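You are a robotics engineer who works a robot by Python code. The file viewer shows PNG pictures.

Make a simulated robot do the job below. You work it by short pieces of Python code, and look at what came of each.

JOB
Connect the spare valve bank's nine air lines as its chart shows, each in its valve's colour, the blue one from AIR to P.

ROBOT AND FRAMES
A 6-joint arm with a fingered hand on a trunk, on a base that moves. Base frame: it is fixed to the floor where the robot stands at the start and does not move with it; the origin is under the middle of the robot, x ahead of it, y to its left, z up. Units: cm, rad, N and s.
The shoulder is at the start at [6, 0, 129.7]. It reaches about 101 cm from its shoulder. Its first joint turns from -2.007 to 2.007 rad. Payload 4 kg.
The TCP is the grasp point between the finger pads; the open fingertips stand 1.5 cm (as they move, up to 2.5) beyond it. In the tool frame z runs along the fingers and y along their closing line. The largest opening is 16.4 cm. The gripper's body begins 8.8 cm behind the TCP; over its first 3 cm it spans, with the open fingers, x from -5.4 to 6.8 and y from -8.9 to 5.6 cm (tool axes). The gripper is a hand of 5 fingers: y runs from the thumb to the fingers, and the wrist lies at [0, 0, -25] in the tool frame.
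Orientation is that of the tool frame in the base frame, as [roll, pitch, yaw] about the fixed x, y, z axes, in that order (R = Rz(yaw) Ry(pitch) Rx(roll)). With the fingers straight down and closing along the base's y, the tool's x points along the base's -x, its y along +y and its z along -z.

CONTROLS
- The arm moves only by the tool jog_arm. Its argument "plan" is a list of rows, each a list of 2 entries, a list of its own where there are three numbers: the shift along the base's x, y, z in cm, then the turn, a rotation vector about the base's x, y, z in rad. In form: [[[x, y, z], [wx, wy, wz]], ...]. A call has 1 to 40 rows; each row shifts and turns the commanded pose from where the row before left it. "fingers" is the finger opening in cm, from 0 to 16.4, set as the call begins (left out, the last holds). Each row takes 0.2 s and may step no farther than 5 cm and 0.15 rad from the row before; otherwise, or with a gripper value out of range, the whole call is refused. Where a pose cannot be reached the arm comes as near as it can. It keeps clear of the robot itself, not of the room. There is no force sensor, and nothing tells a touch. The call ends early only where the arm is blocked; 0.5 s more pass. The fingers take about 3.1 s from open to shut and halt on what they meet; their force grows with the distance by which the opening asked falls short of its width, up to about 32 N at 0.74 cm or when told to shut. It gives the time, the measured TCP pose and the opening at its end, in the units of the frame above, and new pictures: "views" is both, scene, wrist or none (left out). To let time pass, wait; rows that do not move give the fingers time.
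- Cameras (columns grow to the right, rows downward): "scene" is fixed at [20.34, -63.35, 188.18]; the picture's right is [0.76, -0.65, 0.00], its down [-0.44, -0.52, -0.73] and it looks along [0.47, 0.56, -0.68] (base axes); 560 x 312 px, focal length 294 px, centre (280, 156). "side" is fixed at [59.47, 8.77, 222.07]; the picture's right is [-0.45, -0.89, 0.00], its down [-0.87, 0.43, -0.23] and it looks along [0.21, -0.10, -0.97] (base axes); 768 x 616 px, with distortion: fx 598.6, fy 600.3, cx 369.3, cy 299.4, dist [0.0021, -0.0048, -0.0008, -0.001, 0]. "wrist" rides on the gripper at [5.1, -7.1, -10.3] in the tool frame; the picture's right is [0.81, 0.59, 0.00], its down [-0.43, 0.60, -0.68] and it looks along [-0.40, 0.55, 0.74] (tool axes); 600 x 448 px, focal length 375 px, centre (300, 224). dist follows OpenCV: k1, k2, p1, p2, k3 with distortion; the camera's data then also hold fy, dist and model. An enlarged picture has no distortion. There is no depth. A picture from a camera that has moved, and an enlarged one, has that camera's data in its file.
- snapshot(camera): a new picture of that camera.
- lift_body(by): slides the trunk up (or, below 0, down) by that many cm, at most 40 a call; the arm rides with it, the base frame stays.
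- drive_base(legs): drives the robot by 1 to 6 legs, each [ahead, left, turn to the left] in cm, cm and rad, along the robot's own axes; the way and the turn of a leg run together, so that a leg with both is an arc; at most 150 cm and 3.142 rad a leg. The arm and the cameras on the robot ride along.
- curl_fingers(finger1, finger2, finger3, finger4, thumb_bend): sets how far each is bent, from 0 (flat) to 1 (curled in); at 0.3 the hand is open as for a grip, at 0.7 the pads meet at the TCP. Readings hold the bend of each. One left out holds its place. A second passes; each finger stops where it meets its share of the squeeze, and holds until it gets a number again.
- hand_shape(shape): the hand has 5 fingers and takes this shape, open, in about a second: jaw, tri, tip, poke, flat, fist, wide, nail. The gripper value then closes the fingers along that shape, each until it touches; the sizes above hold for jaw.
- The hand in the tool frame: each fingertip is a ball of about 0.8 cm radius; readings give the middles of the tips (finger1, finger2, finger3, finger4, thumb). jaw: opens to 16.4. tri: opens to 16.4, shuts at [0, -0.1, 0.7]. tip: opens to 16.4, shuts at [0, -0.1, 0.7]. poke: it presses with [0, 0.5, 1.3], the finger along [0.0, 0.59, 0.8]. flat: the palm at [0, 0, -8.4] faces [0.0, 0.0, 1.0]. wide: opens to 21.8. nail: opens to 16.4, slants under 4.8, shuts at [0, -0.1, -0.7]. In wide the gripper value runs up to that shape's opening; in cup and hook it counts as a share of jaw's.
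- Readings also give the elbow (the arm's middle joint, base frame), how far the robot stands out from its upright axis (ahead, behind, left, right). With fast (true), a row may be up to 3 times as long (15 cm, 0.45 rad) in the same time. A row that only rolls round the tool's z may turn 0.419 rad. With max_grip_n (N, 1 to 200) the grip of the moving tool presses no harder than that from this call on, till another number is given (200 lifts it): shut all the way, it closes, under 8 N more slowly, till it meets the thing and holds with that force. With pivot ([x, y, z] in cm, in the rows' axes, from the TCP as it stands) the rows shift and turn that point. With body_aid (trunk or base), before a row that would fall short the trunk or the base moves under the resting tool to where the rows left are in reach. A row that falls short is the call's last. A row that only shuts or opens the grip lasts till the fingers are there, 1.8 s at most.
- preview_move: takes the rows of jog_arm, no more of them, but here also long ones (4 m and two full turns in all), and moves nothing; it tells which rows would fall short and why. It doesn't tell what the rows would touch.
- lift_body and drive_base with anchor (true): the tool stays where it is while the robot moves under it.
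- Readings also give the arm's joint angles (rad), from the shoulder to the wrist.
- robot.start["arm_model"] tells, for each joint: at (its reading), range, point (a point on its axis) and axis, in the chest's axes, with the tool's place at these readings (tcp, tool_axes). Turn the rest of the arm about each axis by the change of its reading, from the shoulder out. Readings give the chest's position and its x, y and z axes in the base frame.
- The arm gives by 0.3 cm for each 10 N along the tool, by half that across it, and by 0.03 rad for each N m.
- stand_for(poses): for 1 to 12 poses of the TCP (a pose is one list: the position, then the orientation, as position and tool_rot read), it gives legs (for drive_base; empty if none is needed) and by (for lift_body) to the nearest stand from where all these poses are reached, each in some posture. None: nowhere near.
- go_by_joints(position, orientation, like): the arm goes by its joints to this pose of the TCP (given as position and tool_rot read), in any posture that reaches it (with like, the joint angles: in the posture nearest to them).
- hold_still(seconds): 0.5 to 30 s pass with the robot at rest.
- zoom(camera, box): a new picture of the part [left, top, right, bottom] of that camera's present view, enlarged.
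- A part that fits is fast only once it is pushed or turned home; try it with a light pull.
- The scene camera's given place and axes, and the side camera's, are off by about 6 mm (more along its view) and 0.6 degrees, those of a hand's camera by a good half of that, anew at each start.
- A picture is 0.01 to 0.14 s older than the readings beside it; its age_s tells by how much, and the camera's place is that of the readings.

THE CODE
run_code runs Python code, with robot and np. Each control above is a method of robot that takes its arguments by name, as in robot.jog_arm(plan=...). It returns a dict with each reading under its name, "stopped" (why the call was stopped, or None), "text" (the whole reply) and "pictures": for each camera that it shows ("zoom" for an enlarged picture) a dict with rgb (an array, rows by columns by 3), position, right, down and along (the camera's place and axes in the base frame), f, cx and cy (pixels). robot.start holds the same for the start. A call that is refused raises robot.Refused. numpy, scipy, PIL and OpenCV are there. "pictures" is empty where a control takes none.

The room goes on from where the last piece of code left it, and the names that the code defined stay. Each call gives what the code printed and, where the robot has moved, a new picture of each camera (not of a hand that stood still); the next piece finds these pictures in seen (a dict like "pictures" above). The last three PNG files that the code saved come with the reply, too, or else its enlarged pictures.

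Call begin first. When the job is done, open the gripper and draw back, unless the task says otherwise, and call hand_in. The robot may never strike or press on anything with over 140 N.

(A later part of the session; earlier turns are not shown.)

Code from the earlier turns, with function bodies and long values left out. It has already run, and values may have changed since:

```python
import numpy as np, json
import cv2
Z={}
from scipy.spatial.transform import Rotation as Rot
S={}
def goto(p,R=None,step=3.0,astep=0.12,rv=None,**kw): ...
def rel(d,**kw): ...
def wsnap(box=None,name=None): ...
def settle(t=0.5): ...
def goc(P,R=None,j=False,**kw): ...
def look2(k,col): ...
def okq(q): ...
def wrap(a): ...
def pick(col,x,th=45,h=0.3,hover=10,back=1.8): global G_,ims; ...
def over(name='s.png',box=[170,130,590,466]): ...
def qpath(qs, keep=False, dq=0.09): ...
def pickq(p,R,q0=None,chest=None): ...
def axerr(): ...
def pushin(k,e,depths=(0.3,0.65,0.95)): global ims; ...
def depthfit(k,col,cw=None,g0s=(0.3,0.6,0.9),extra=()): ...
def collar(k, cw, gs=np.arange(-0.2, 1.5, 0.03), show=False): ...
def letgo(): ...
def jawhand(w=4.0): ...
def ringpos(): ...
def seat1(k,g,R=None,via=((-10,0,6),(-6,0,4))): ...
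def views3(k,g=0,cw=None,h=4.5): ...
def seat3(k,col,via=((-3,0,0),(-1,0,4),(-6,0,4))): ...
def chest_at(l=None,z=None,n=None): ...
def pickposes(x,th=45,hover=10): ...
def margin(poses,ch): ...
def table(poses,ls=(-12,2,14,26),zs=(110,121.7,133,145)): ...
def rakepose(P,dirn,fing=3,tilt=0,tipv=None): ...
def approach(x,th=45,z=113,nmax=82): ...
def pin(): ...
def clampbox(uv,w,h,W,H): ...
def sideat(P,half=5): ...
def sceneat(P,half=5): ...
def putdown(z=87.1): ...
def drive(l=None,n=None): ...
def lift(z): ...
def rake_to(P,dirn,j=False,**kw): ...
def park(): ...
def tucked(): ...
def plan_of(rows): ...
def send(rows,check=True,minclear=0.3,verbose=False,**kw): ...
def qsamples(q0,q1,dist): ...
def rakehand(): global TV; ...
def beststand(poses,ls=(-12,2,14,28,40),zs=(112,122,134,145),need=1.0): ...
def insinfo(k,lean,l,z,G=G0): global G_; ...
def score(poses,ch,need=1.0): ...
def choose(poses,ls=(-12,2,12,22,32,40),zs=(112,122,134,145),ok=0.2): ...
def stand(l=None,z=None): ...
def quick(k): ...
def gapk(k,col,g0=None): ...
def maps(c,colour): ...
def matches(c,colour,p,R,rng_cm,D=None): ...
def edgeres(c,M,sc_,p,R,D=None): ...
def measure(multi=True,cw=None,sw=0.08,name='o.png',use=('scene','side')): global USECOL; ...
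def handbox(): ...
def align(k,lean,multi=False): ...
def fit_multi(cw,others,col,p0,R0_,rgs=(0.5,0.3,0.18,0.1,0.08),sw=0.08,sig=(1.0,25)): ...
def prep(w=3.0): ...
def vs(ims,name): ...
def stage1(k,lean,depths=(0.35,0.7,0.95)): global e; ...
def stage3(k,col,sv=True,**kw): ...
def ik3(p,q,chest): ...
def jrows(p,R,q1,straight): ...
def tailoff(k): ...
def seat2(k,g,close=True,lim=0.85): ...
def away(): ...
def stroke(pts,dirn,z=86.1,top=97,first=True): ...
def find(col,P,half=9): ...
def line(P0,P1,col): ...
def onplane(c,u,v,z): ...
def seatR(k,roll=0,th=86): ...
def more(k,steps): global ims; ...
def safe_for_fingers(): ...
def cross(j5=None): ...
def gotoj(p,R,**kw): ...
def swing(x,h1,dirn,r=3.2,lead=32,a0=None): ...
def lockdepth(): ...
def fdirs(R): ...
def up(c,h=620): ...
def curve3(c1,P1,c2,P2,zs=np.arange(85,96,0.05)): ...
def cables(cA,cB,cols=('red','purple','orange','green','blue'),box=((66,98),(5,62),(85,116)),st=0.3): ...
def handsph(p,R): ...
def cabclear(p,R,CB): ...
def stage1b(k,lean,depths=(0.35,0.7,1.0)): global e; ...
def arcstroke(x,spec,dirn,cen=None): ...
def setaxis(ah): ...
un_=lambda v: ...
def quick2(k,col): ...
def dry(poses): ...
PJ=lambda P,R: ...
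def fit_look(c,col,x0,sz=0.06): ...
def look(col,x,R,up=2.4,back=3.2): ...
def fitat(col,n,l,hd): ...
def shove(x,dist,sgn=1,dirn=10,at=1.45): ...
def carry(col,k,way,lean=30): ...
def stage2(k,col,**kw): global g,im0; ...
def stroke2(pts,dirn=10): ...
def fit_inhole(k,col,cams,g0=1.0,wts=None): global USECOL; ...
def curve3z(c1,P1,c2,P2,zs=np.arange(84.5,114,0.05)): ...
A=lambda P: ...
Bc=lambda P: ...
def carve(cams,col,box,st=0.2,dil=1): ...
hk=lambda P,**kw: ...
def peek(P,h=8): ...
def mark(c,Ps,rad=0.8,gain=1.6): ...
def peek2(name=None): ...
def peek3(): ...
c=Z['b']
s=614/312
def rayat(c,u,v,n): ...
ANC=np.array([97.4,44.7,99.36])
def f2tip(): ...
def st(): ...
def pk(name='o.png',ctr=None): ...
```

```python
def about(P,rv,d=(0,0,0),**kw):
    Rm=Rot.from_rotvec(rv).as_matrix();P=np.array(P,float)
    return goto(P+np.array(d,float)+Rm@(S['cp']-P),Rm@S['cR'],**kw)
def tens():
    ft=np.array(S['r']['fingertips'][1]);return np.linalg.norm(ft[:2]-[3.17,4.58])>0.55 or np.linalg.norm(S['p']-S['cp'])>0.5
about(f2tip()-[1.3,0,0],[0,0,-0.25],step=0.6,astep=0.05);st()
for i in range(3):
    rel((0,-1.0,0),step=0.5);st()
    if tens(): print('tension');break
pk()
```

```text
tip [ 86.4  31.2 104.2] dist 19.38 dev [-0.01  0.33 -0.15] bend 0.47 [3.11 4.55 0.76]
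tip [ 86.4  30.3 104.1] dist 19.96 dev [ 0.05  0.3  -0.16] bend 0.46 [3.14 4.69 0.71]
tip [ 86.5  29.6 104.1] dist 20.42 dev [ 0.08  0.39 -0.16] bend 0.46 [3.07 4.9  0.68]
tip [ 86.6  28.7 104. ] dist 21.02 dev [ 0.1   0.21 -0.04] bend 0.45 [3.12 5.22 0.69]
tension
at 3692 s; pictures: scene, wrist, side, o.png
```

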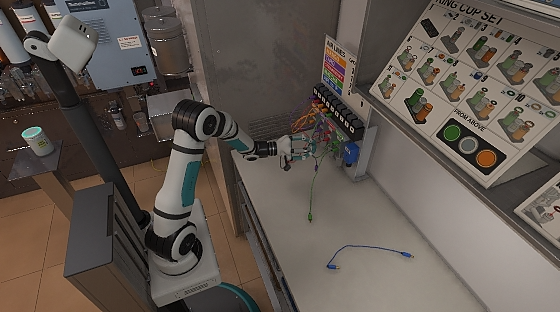

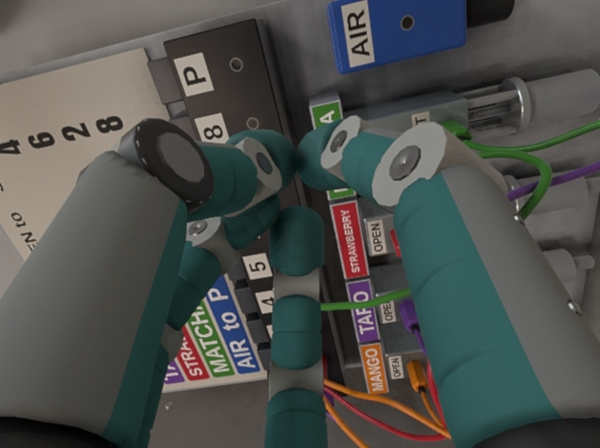

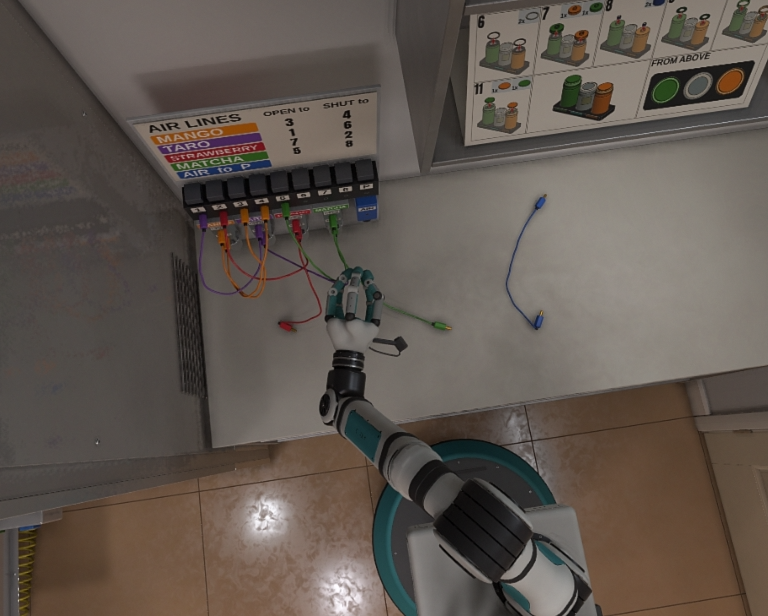

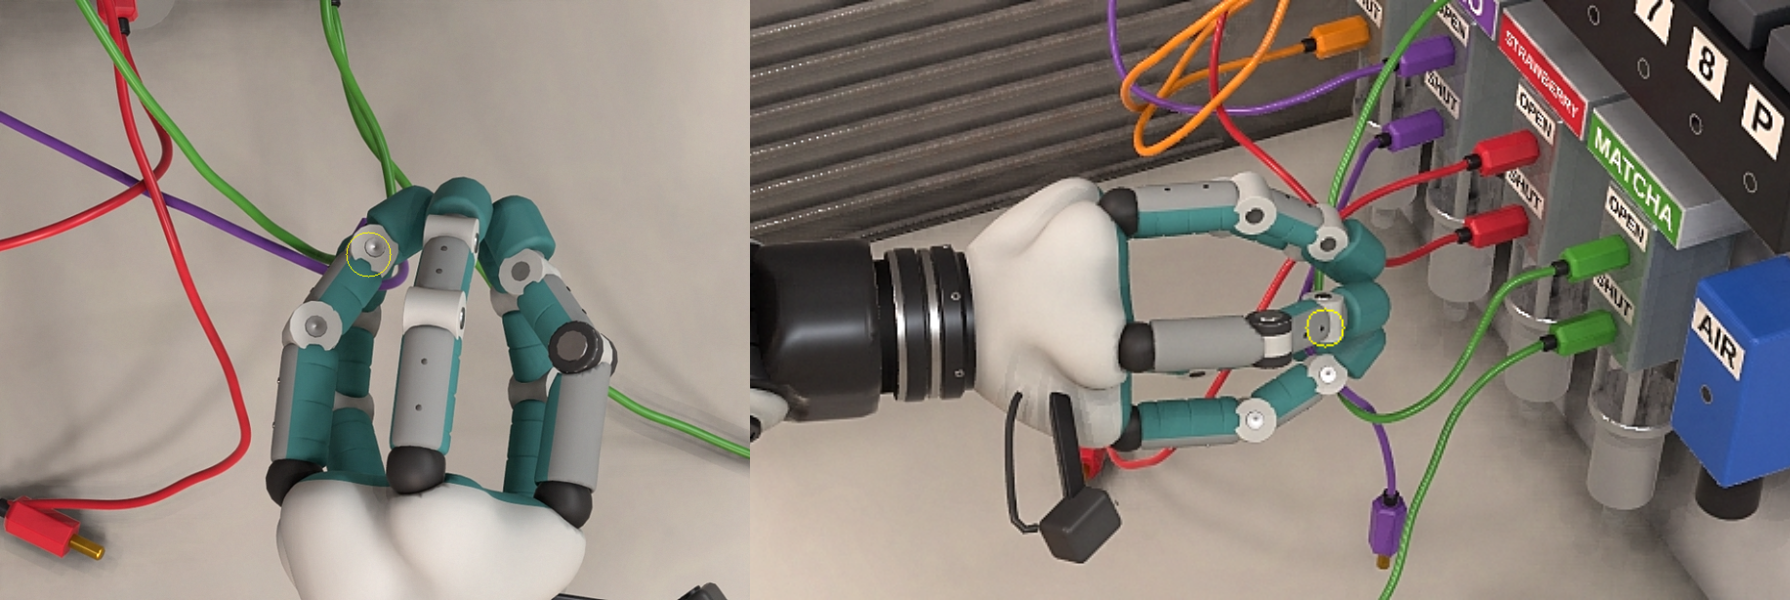

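```python
def tipto(P,**kw):
    t=S['cp']+S['cR']@np.array([3.17,4.58,0.71]);return rel(np.array(P,float)-t,**kw)
for P in [(86.1,30.5,105.5),(85.7,32.7,107.6),(85.8,35.5,110.7),(86.5,37.3,113.0)]:
    tipto(P,step=0.8);st()
    if tens(): print('tension');break
pk(ctr=(87,35,105))
```

```text
tip [ 86.   30.6 105.6] dist 20.45 dev [-0.11  0.14  0.01] bend 0.47 [3.15 4.47 0.7 ]
tip [ 85.6  32.8 107.6] dist 19.97 dev [-0.08  0.18 -0.12] bend 0.47 [3.15 4.47 0.7 ]
tip [ 86.   35.6 109.6] dist 19.23 dev [ 0.16  0.06 -0.18] bend 0.43 [3.98 4.95 0.68]
tension
at 3696 s; pictures: scene, wrist, side, o.png
```

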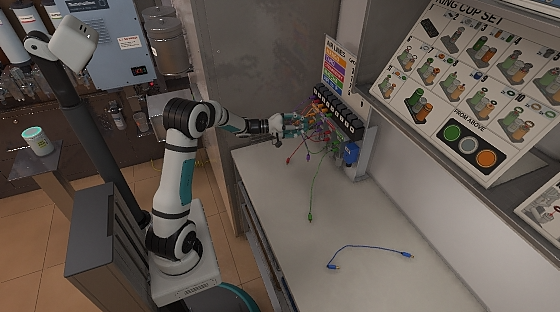

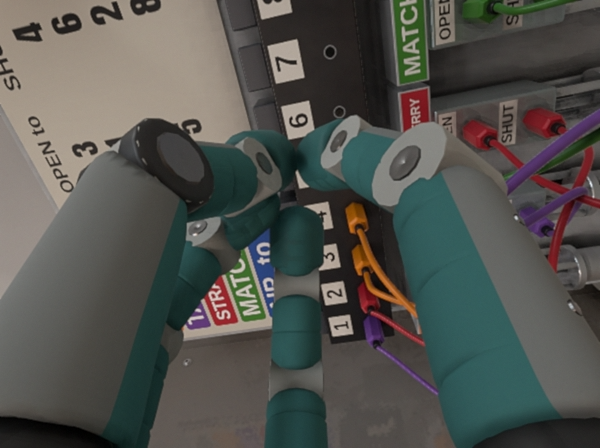

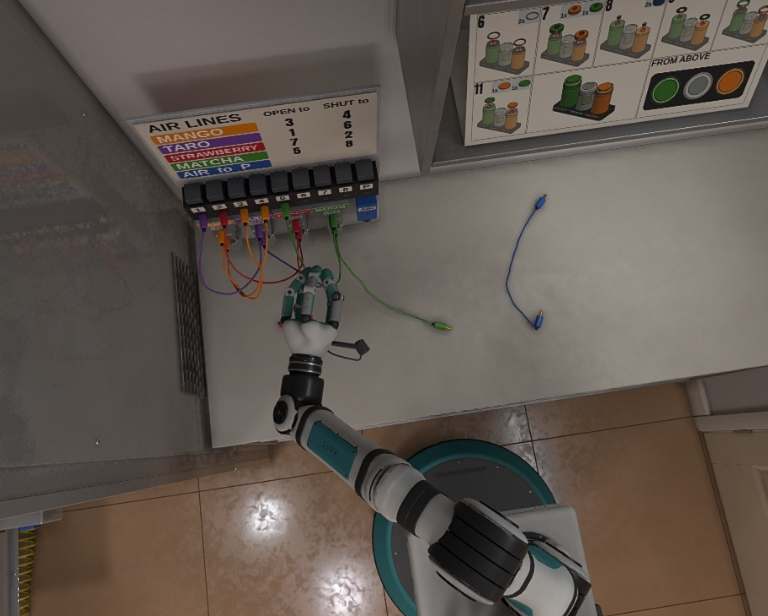

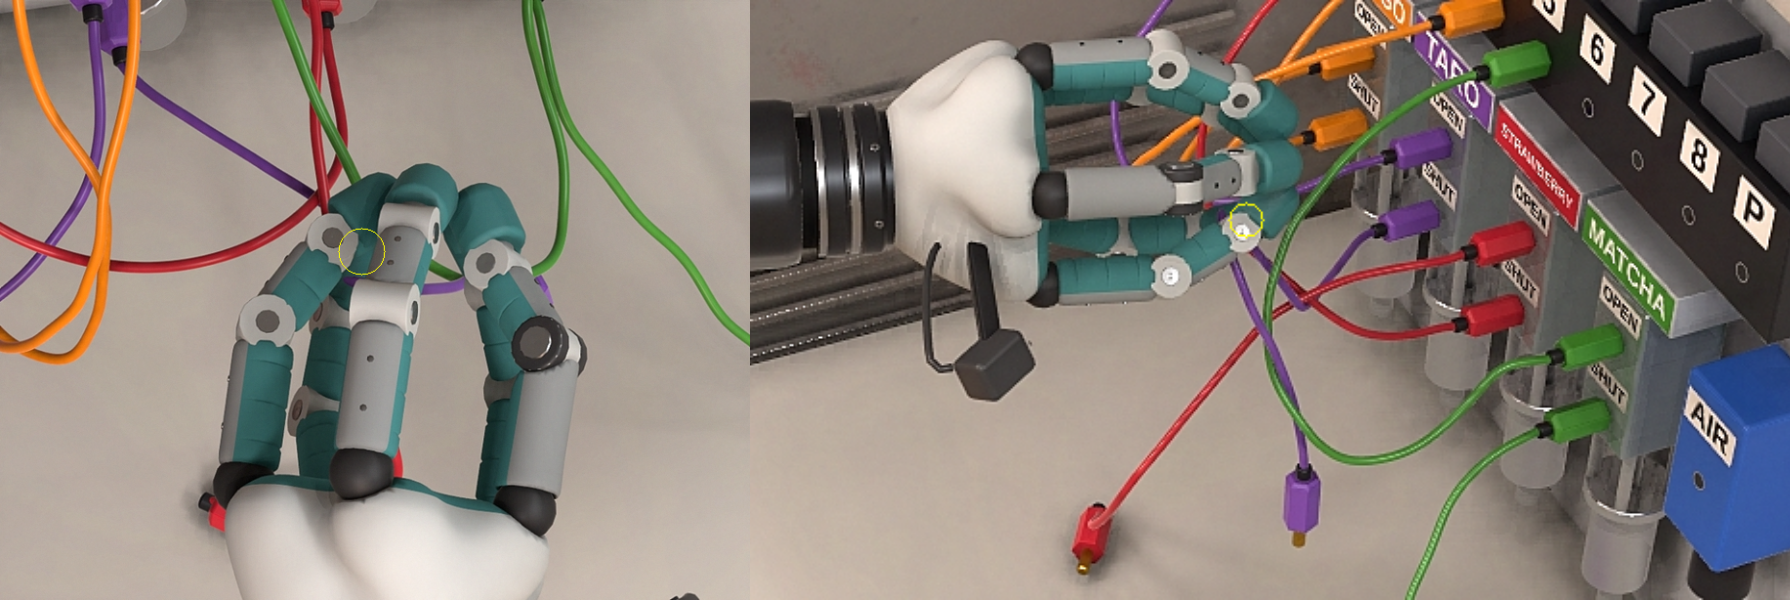

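```python
cA=sideat(np.array([89,39,104.]),6);cB=sceneat(np.array([89,38,104.]),5);cw=wsnap([420,60,600,300])
print(cw['rgb'].shape)
vs([np.hstack([cv2.resize(mark(cA,[]),(625,500)),cv2.resize(mark(cB,[]),(897,500))[:,80:820],cv2.resize(mark(cw,[],gain=2.0),(int(500*cw['rgb'].shape[1]/cw['rgb'].shape[0]),500))])],'o.png')
for col in ['purple','red']:
    G=carve([Z['a'],Z['b']],col,[(80,98),(30,47),(96,113)],st=0.25)
    print(col)
    for n in np.arange(82,98,1.0):
        g=G[(G[:,0]>=n)&(G[:,0]<n+1)]
        if len(g):
            g=g[np.argsort(g[:,2])];cut=np.where(np.diff(g[:,2])>0.8)[0]+1
            print('  ',n,[ (x.mean(0).round(1).tolist(),len(x)) for x in np.split(g,cut)])
print(S['r']['text'])
```

```text
(448, 600, 3)
purple
   83.0 [([83.6, 33.3, 112.4], 10)]
   84.0 [([84.6, 33.2, 108.7], 74)]
   85.0 [([85.3, 32.8, 106.5], 96), ([85.0, 36.1, 109.9], 6), ([85.8, 46.5, 112.3], 7)]
   86.0 [([86.5, 30.0, 100.1], 38), ([86.3, 36.2, 105.0], 30), ([86.0, 46.3, 112.5], 9)]
   87.0 [([87.2, 30.2, 97.6], 47), ([87.0, 36.5, 103.0], 1)]
   88.0 [([88.1, 33.3, 96.3], 15)]
   89.0 [([89.7, 38.3, 108.2], 6)]
   90.0 [([90.6, 46.6, 101.5], 7), ([90.4, 39.0, 107.7], 26)]
   91.0 [([91.3, 40.0, 107.0], 24)]
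   92.0 [([92.6, 46.7, 97.5], 14), ([92.6, 39.9, 101.4], 13), ([92.0, 40.7, 106.4], 6)]
   93.0 [([93.1, 46.7, 96.8], 9), ([93.4, 42.1, 101.5], 50)]
   94.0 [([94.4, 41.8, 100.4], 37), ([94.1, 44.8, 102.7], 13), ([94.5, 42.8, 104.7], 9)]
   95.0 [([95.8, 45.8, 96.0], 1), ([95.4, 42.8, 100.0], 35), ([95.6, 44.3, 103.5], 18)]
   96.0 [([96.4, 44.9, 97.7], 55), ([96.4, 44.1, 103.8], 71)]
   97.0 [([97.4, 45.0, 98.6], 52), ([97.4, 43.8, 104.2], 98)]
red
   82.0 [([82.0, 36.2, 96.2], 3)]
   85.0 [([85.8, 39.9, 111.6], 10)]
   86.0 [([86.4, 41.3, 109.8], 116)]
   87.0 [([87.4, 43.0, 106.6], 54)]
   88.0 [([88.4, 45.1, 104.9], 84)]
   89.0 [([89.8, 41.3, 98.0], 6), ([89.5, 40.7, 102.7], 128), ([89.4, 43.9, 112.0], 4)]
   90.0 [([90.2, 42.3, 96.8], 51), ([90.4, 37.4, 102.7], 111)]
   91.0 [([91.4, 37.0, 102.4], 98)]
   92.0 [([92.4, 37.2, 100.5], 37), ([92.4, 36.7, 103.9], 55)]
   93.0 [([93.8, 46.2, 96.5], 1), ([93.4, 37.0, 100.0], 47), ([93.3, 36.5, 104.0], 33)]
   94.0 [([94.4, 37.0, 99.5], 39), ([94.4, 36.6, 103.8], 46)]
   95.0 [([95.4, 36.8, 99.5], 35), ([95.3, 36.6, 103.7], 54)]
   96.0 [([96.4, 36.9, 99.2], 59), ([96.5, 36.4, 103.8], 57)]
   97.0 [([97.3, 44.2, 96.9], 3), ([97.4, 36.8, 99.5], 63), ([97.1, 36.7, 103.4], 20)]
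t: 3695.9
position: [90.75, 4.75, 115.3]
tool_rot: [-1.639, 1.15, -2.206]
gripper_width: 0.18
shape: fingers
bend: [0.66, 0.43, 0.67, 0.67, 0.67]
fingertips: [[1.44, -0.43, 0.7], [3.98, 4.95, 0.68], [-0.78, 1.16, 0.72], [-1.23, -0.46, 0.71], [0.05, -1.47, 0.73]]
joint angles: [-0.838, 0.461, 0.0, 1.892, -1.902, 1.218, 0.419]
elbow: [41.82, 2.51, 142.04]
joints allow a turn about the tool's z of: [2.443, -3.316]
trunk travel left (down, up): [-64.9, 34.1]
robot x, y, heading: [19.81, -5.34, -0.316]
stands out: [66.8, 31.4, 44.2, 30.8]
chest position: [20.02, -5.04, 112.13]
chest axes: [[0.95, -0.3122, -0.0023], [0.3122, 0.95, -0.0026], [0.003, 0.0017, 1.0]]
at 3696 s; pictures: none, as the robot has not moved
```

```python
vs([np.hstack([cv2.resize(mark(cA,[]),(550,440)),cv2.resize(mark(cB,[]),(790,440))[:,70:720],cv2.resize(mark(cw,[],gain=2.0),(589,440))])],'o.png')
```

```text
at 3696 s; pictures: o.png
```

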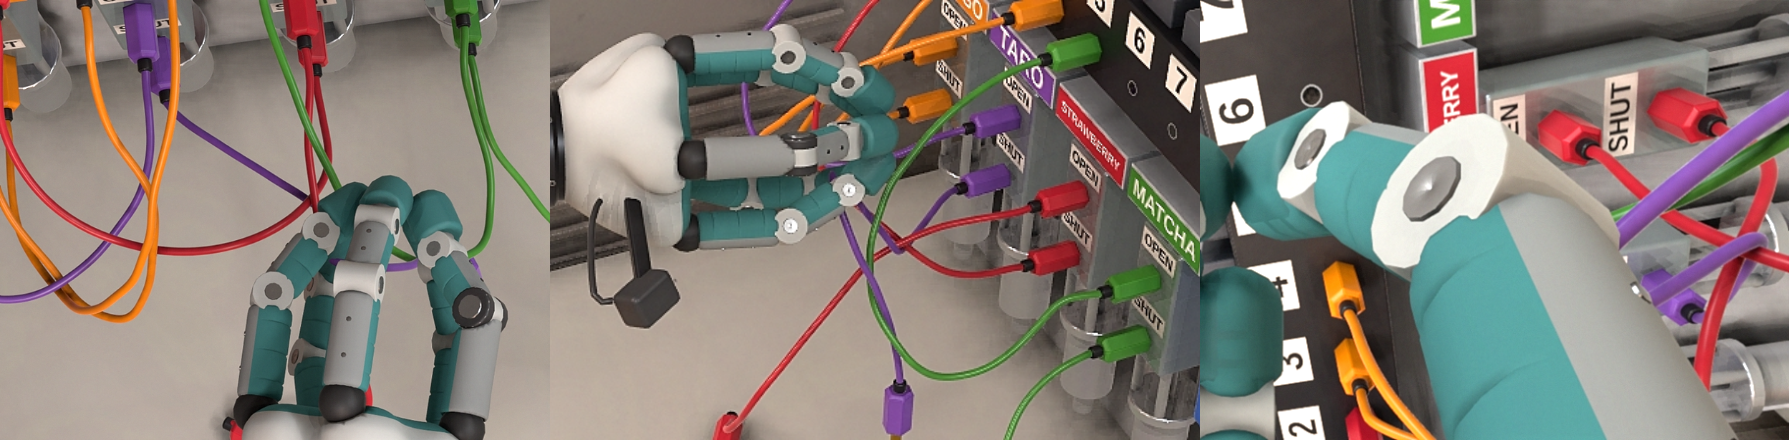

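```python
for i in range(3):
    settle(2.0);st()
pk(ctr=(87,35,105))
```

```text
tip [ 86.   35.5 109.8] dist 19.3 dev [ 0.13  0.08 -0.15] bend 0.43 [3.92 4.84 0.79]
tip [ 86.   35.5 109.8] dist 19.3 dev [ 0.13  0.08 -0.15] bend 0.43 [3.92 4.84 0.79]
tip [ 86.   35.5 109.8] dist 19.3 dev [ 0.13  0.09 -0.15] bend 0.43 [3.92 4.84 0.79]
at 3702 s; pictures: scene, wrist, side, o.png
```

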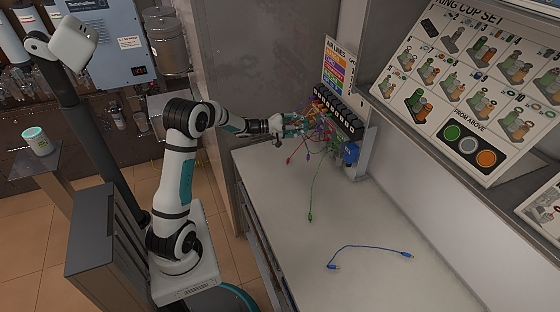

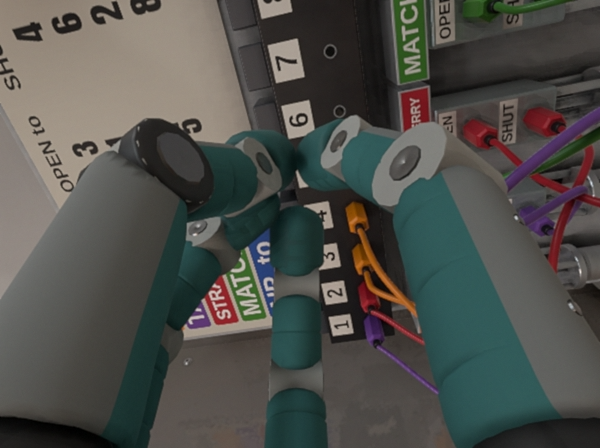

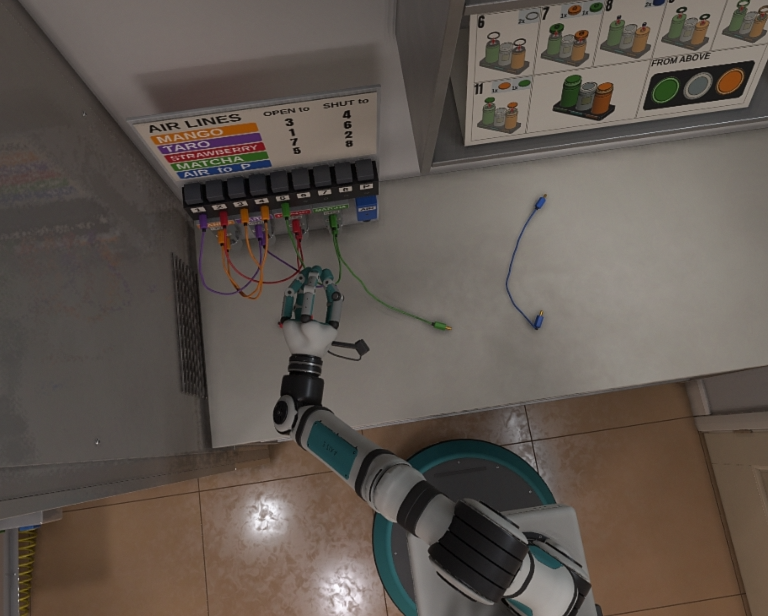

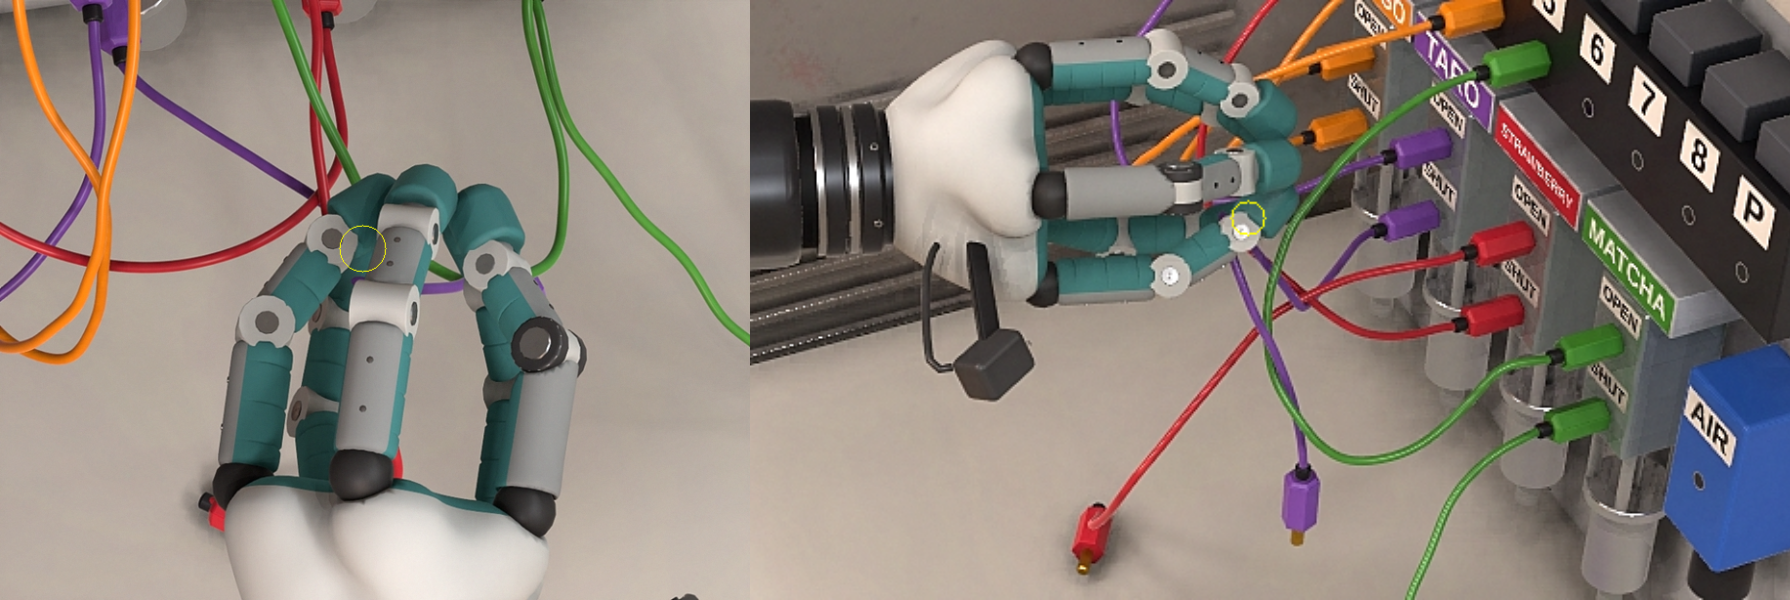

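```python
ims=[]
for d in [(0.3,0.8,0.8),(0.3,0.8,0.8)]:
    rel(d,step=0.5);st()
    ims.append(cv2.resize(mark(sceneat(np.array([87,35,104.]),11),[f2tip()]),(898,500)))
    if (S['p']-S['cp'])[2]<-0.4: print('arm feels it');break
vs([np.hstack(ims)],'o.png')
```

```text
tip [ 86.2  36.4 110. ] dist 18.87 dev [ 0.13  0.18 -0.38] bend 0.42 [4.17 4.98 0.71]
tip [ 86.5  37.  112.2] dist 19.77 dev [ 0.11  0.14 -0.16] bend 0.47 [3.23 4.33 0.73]
at 3704 s; pictures: scene, wrist, side, o.png
```

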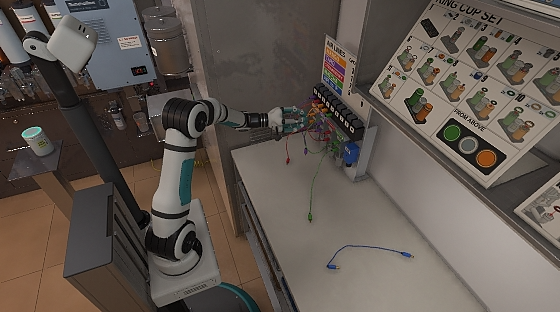

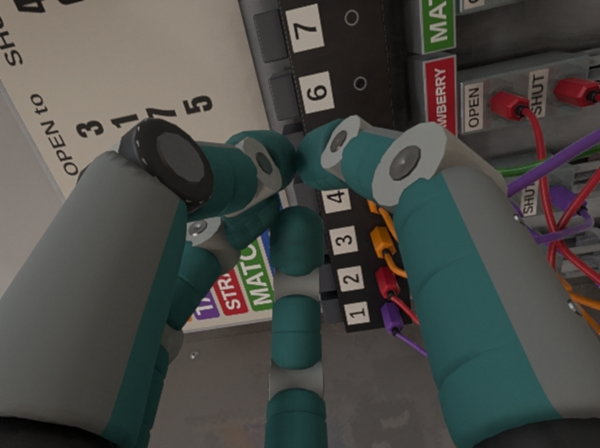

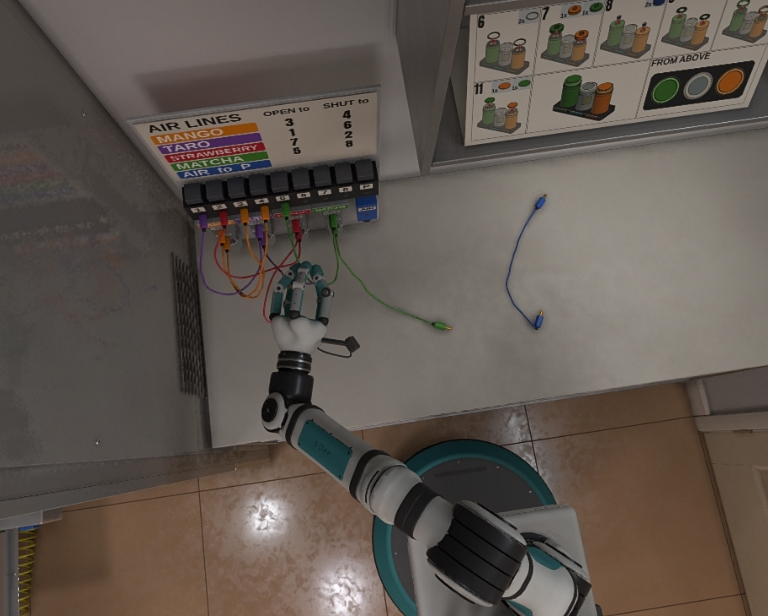

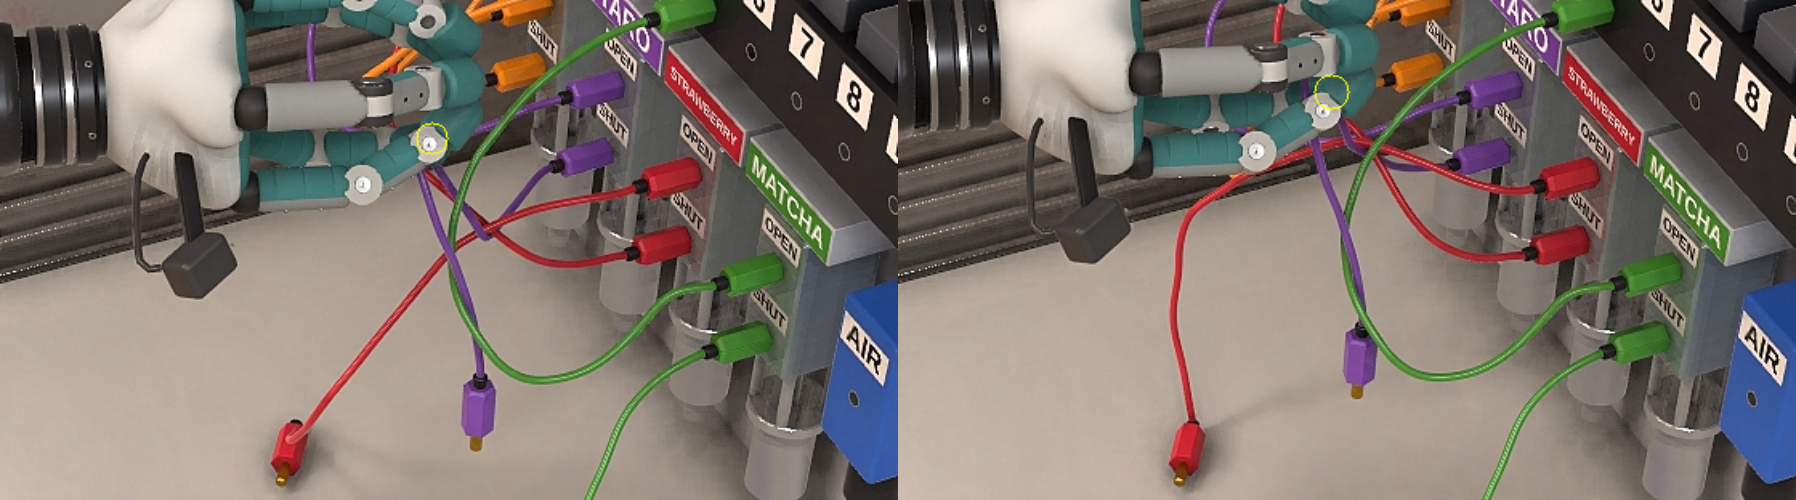

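```python
ims=[]
for d in [(0.2,0.3,1.0),(0.2,0.2,1.0)]:
    rel(d,step=0.5);st()
    ims.append(cv2.resize(mark(sceneat(np.array([87,35,105.]),11),[f2tip()]),(898,500)))
    if (S['p']-S['cp'])[2]<-0.4: print('arm feels it');break
vs([np.hstack(ims)],'o.png')
```

```text
tip [ 86.6  37.4 113.2] dist 20.27 dev [-0.04  0.14 -0.  ] bend 0.47 [3.27 4.49 0.74]
tip [ 86.8  37.7 113.7] dist 20.35 dev [-0.06  0.21 -0.24] bend 0.45 [3.51 4.67 0.73]
at 3707 s; pictures: scene, wrist, side, o.png
```

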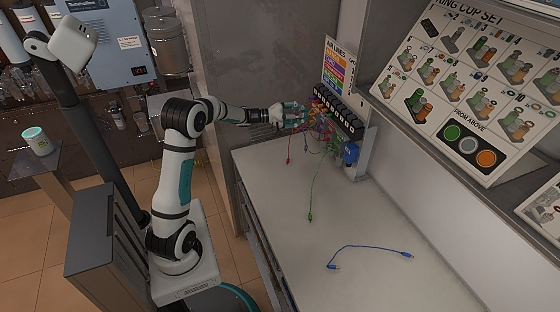

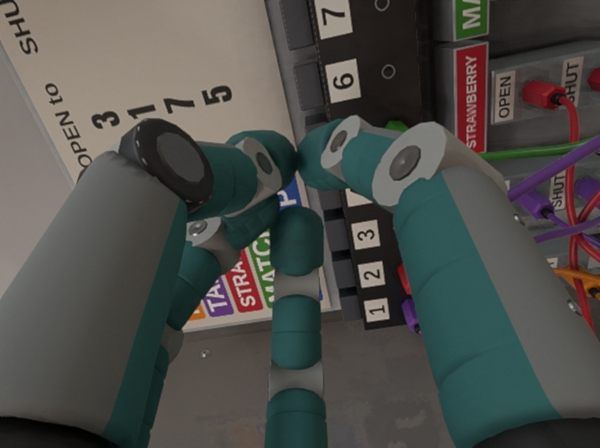

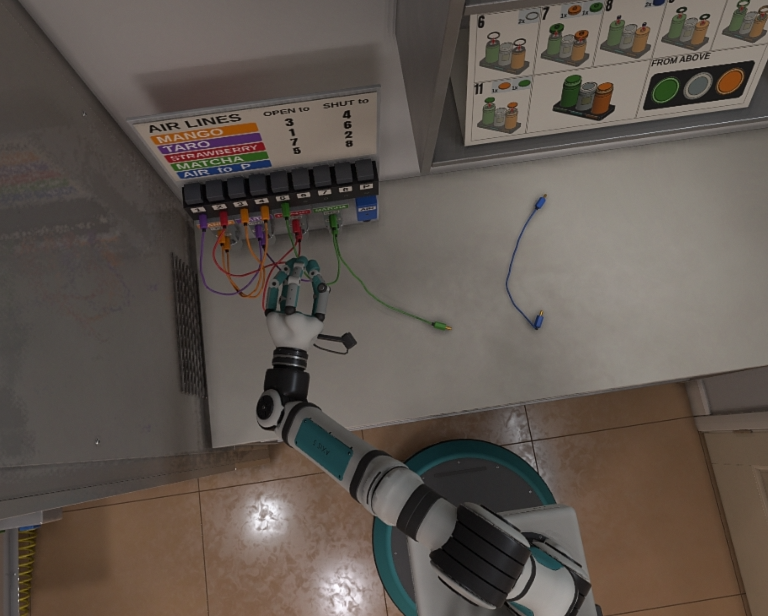

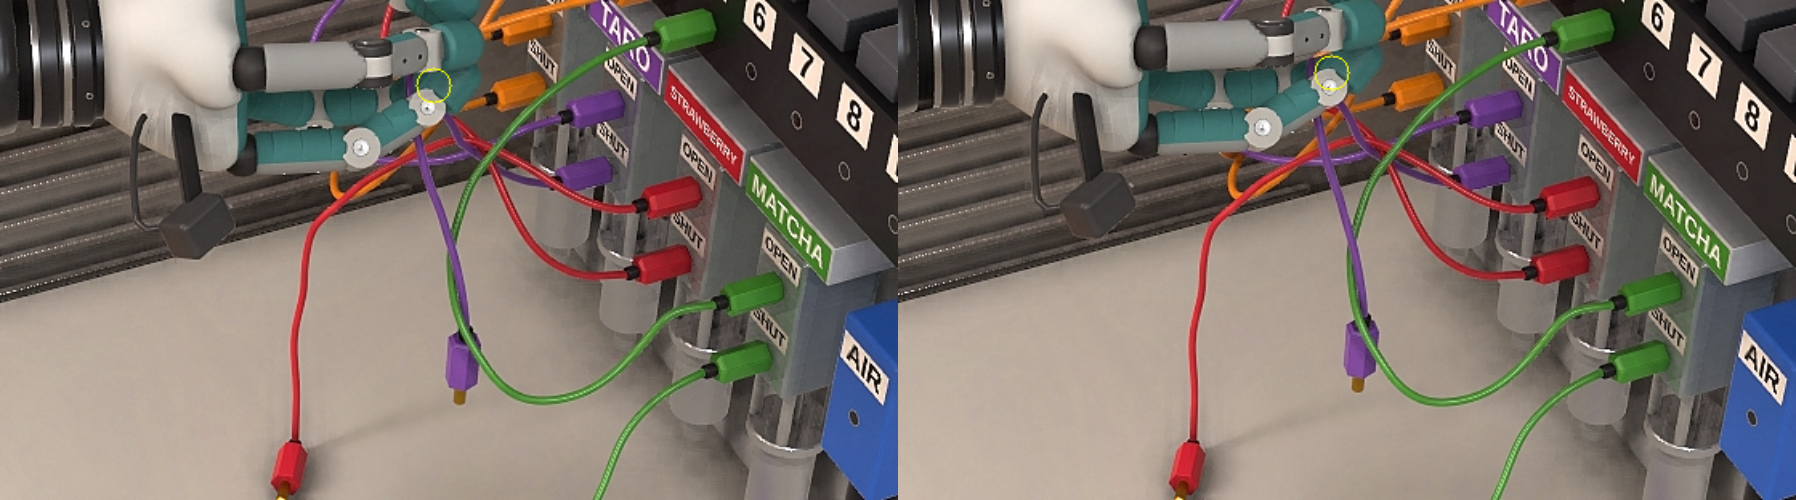

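```python
ims=[]
for i in range(2):
    ax=S['cR'][:,2]
    t=S['cp']+S['cR']@np.array([3.3,4.7,-0.3])
    about(t,-0.45*ax,d=(0,0.3,0.5),step=0.7,astep=0.06);st()
    ims.append(cv2.resize(mark(sceneat(np.array([87,35,106.]),11),[f2tip()]),(898,500)))
    if (S['p']-S['cp'])[2]<-0.45: print('arm feels it');break
vs([np.hstack(ims)],'o.png')
```

```text
tip [ 87.   38.1 114.4] dist 20.58 dev [0.09 0.1  0.07] bend 0.45 [3.43 4.97 0.76]
tip [ 86.8  38.4 114.8] dist 20.88 dev [-0.03  0.03 -0.21] bend 0.45 [3.22 4.85 0.7 ]
at 3711 s; pictures: scene, wrist, side, o.png
```

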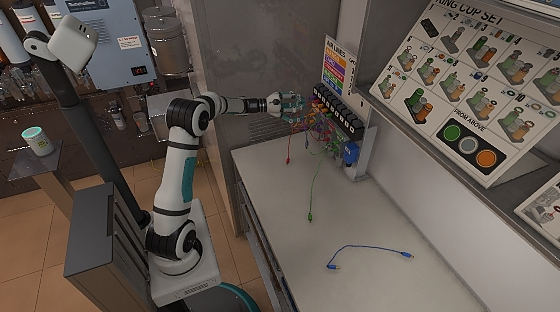

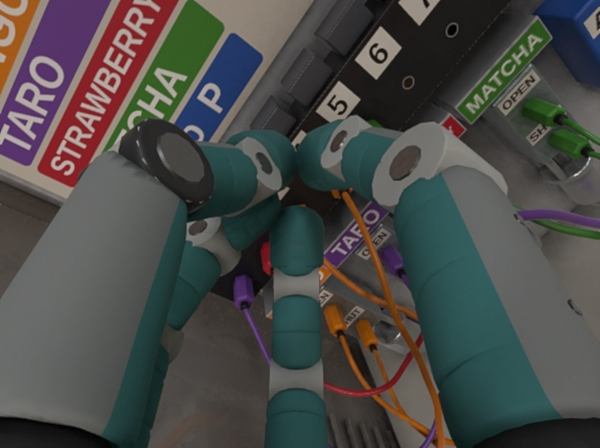

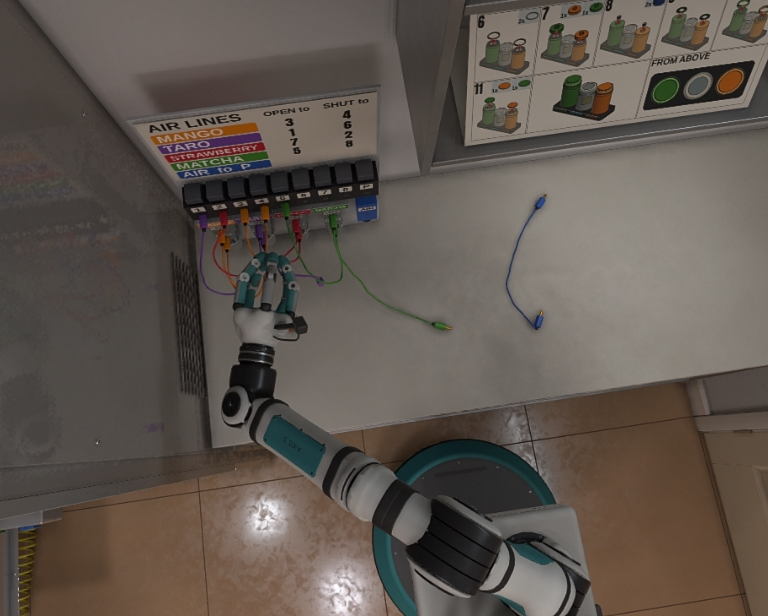

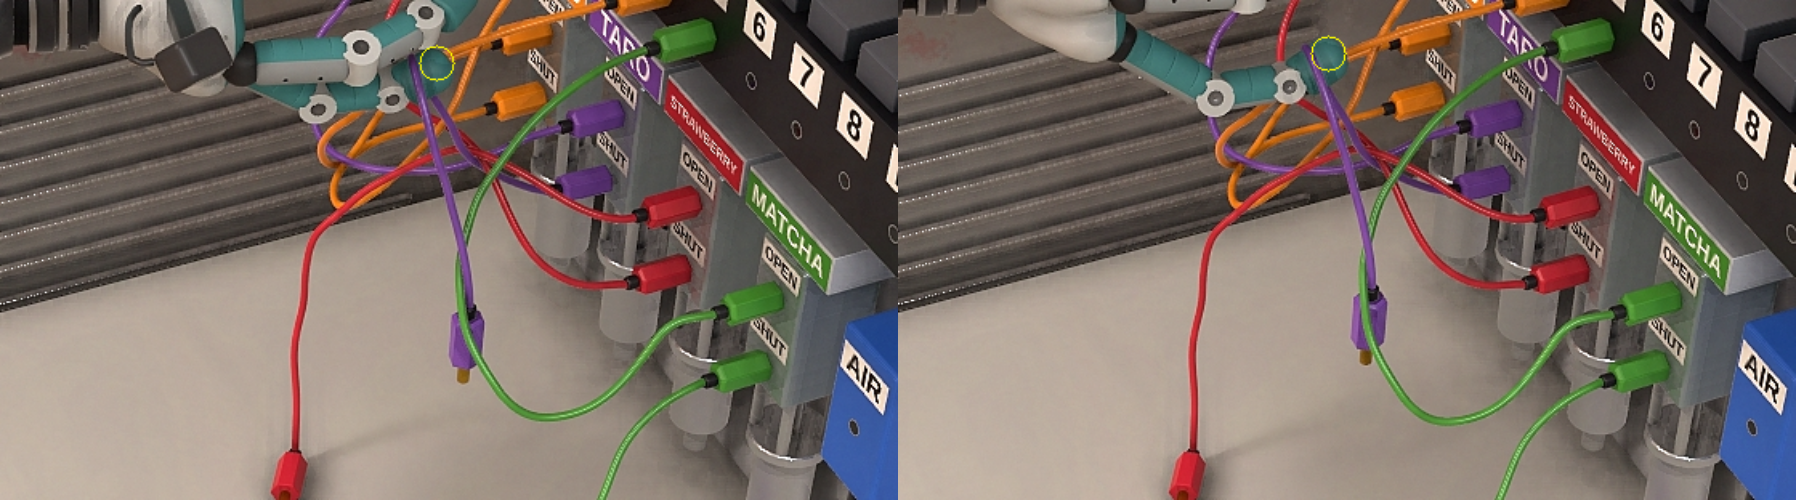

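```python
cA=sideat(np.array([87,35,104.]),6);cB=sceneat(np.array([87,35,106.]),9);Z['a']=cA;Z['b']=cB
vs([np.hstack([cv2.resize(mark(cA,[f2tip()]),(750,600)),cv2.resize(mark(cB,[f2tip()]),(1077,600))[:,20:1060]])],'o.png')
for col in ['purple','green']:
    G=carve([Z['a'],Z['b']],col,[(83,92),(27,40),(94,116)],st=0.2)
    print(col)
    for z in np.arange(94,116,1.0):
        g=G[(G[:,2]>=z)&(G[:,2]<z+1)]
        if len(g):
            g=g[np.argsort(g[:,1])];cut=np.where(np.diff(g[:,1])>0.7)[0]+1
            print('  ',z,[ (x.mean(0).round(1).tolist(),len(x)) for x in np.split(g,cut)])
```

```text
purple
   96.0 [([91.0, 38.6, 96.6], 12)]
   97.0 [([90.7, 38.3, 97.4], 44)]
   98.0 [([90.4, 37.9, 98.4], 88)]
   99.0 [([90.1, 37.5, 99.4], 119)]
   100.0 [([87.5, 33.9, 100.8], 3), ([89.7, 37.0, 100.4], 139)]
   101.0 [([88.7, 35.7, 101.4], 252)]
   102.0 [([88.1, 34.9, 102.4], 348)]
   103.0 [([87.9, 34.6, 103.4], 353)]
   104.0 [([87.7, 34.6, 104.4], 319)]
   105.0 [([87.7, 34.9, 105.4], 265)]
   106.0 [([87.5, 34.9, 106.4], 267)]
   107.0 [([87.2, 34.8, 107.4], 270)]
   108.0 [([87.0, 34.9, 108.4], 263)]
   109.0 [([86.7, 34.9, 109.4], 268)]
   110.0 [([86.4, 34.7, 110.4], 257), ([87.4, 39.7, 110.8], 2)]
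   111.0 [([86.1, 34.7, 111.4], 259), ([87.1, 39.6, 111.5], 5)]
   112.0 [([85.7, 34.5, 112.4], 295), ([86.9, 39.5, 112.4], 9)]
   113.0 [([85.2, 34.2, 113.4], 329), ([86.5, 39.4, 113.4], 15)]
   114.0 [([85.2, 34.6, 114.4], 258), ([86.1, 39.3, 114.5], 20)]
   115.0 [([84.9, 34.5, 115.4], 251), ([85.9, 39.1, 115.1], 7)]
green
   94.0 [([91.5, 35.3, 94.3], 16)]
   95.0 [([91.6, 27.2, 95.5], 26), ([90.1, 34.7, 95.7], 8)]
   96.0 [([91.7, 27.2, 96.3], 17), ([89.8, 34.4, 96.5], 31)]
   97.0 [([89.4, 34.2, 97.4], 46)]
   98.0 [([88.8, 33.9, 98.4], 63)]
   99.0 [([90.2, 28.6, 99.7], 65), ([88.3, 33.5, 99.4], 64)]
   100.0 [([89.2, 29.9, 100.4], 285)]
   101.0 [([88.0, 30.2, 101.4], 282)]
   102.0 [([86.8, 31.3, 102.4], 199)]
   103.0 [([86.5, 31.6, 103.4], 163)]
   104.0 [([86.5, 32.2, 104.4], 160)]
   105.0 [([86.3, 32.3, 105.4], 152)]
   106.0 [([86.0, 32.2, 106.4], 126), ([87.9, 34.9, 106.7], 3)]
   107.0 [([85.4, 31.0, 107.3], 77), ([87.8, 34.8, 107.5], 45)]
   108.0 [([85.0, 30.3, 108.4], 46), ([88.2, 35.0, 108.4], 81)]
   109.0 [([84.8, 30.1, 109.4], 37), ([89.3, 35.6, 109.4], 82)]
   110.0 [([84.6, 29.6, 110.2], 11), ([90.4, 36.0, 110.4], 83)]
   111.0 [([91.2, 36.3, 111.3], 59)]
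   112.0 [([84.5, 28.7, 112.6], 8), ([91.8, 36.4, 112.0], 1)]
   113.0 [([84.4, 28.6, 113.4], 19)]
   114.0 [([84.6, 28.5, 114.4], 25)]
   115.0 [([84.9, 28.3, 115.5], 28)]
at 3711 s; pictures: o.png
```

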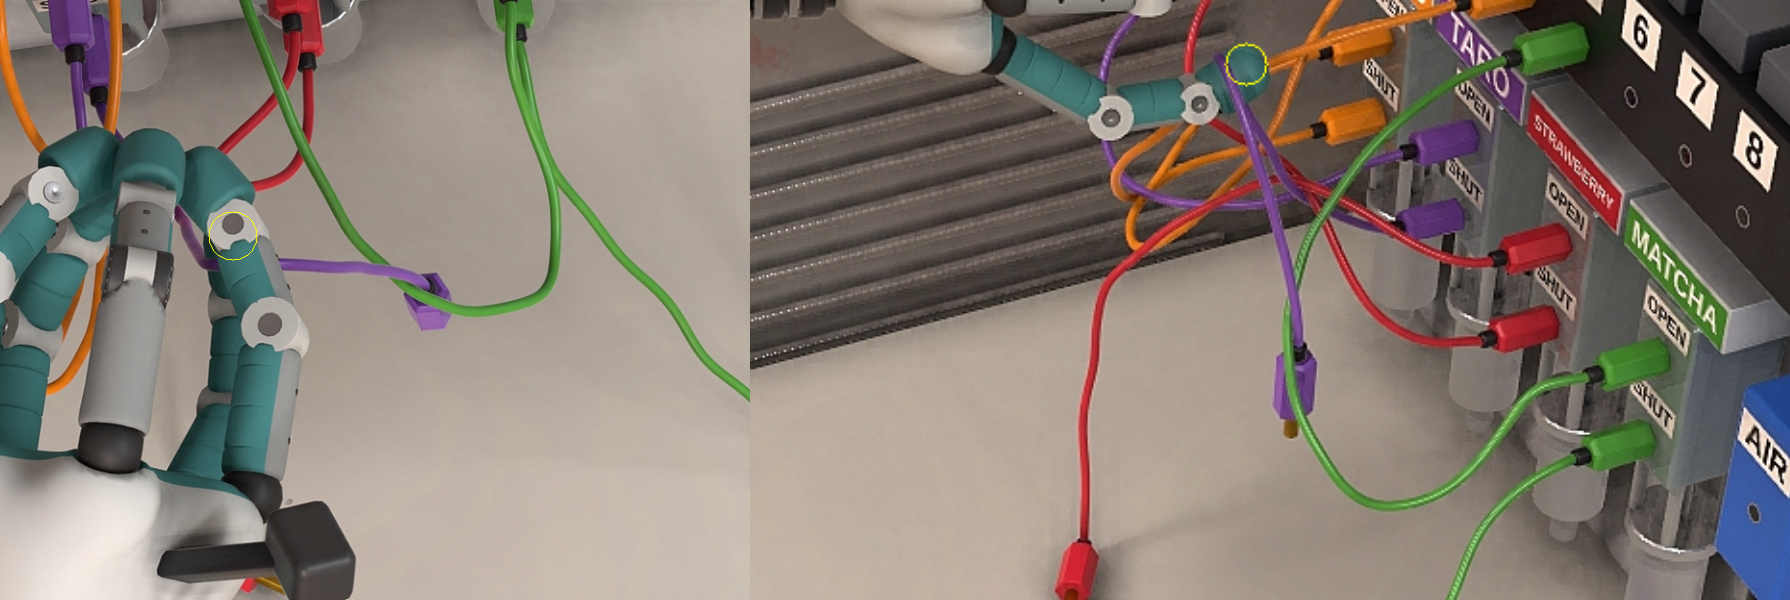

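```python
ims=[]
def duo(ctr=(87,35,106)):
    t=f2tip();cA=sideat(np.array([87,36,104.]),6.5);cB=sceneat(np.array(ctr,float),10)
    return np.hstack([cv2.resize(mark(cA,[t]),(400,320)),cv2.resize(mark(cB,[t]),(574,320))[:,90:480]])
for i in range(2):
    t=S['cp']+S['cR']@np.array([3.3,4.7,-0.3])
    ax=np.cross(S['cR'][:,2],[0,0,1]);ax/=np.linalg.norm(ax)
    about(t,0.07*ax,d=(0,1.5,0.1),step=0.5,astep=0.06);st();print(S['cR'][:,2].round(2))
    ims.append(duo())
    if (S['p']-S['cp'])[2]<-0.45: print('arm feels it');break
vs([np.hstack(ims)],'o.png')
```

```text
tip [ 86.8  40.  114.9] dist 20.55 dev [-0.04  0.1  -0.28] bend 0.45 [3.22 4.85 0.7 ]
[ 0.97 -0.25  0.04]
tip [ 86.9  41.5 115. ] dist 20.24 dev [ 0.02  0.11 -0.25] bend 0.45 [3.24 4.96 0.72]
[ 0.96 -0.25  0.1 ]
at 3714 s; pictures: scene, wrist, side, o.png
```

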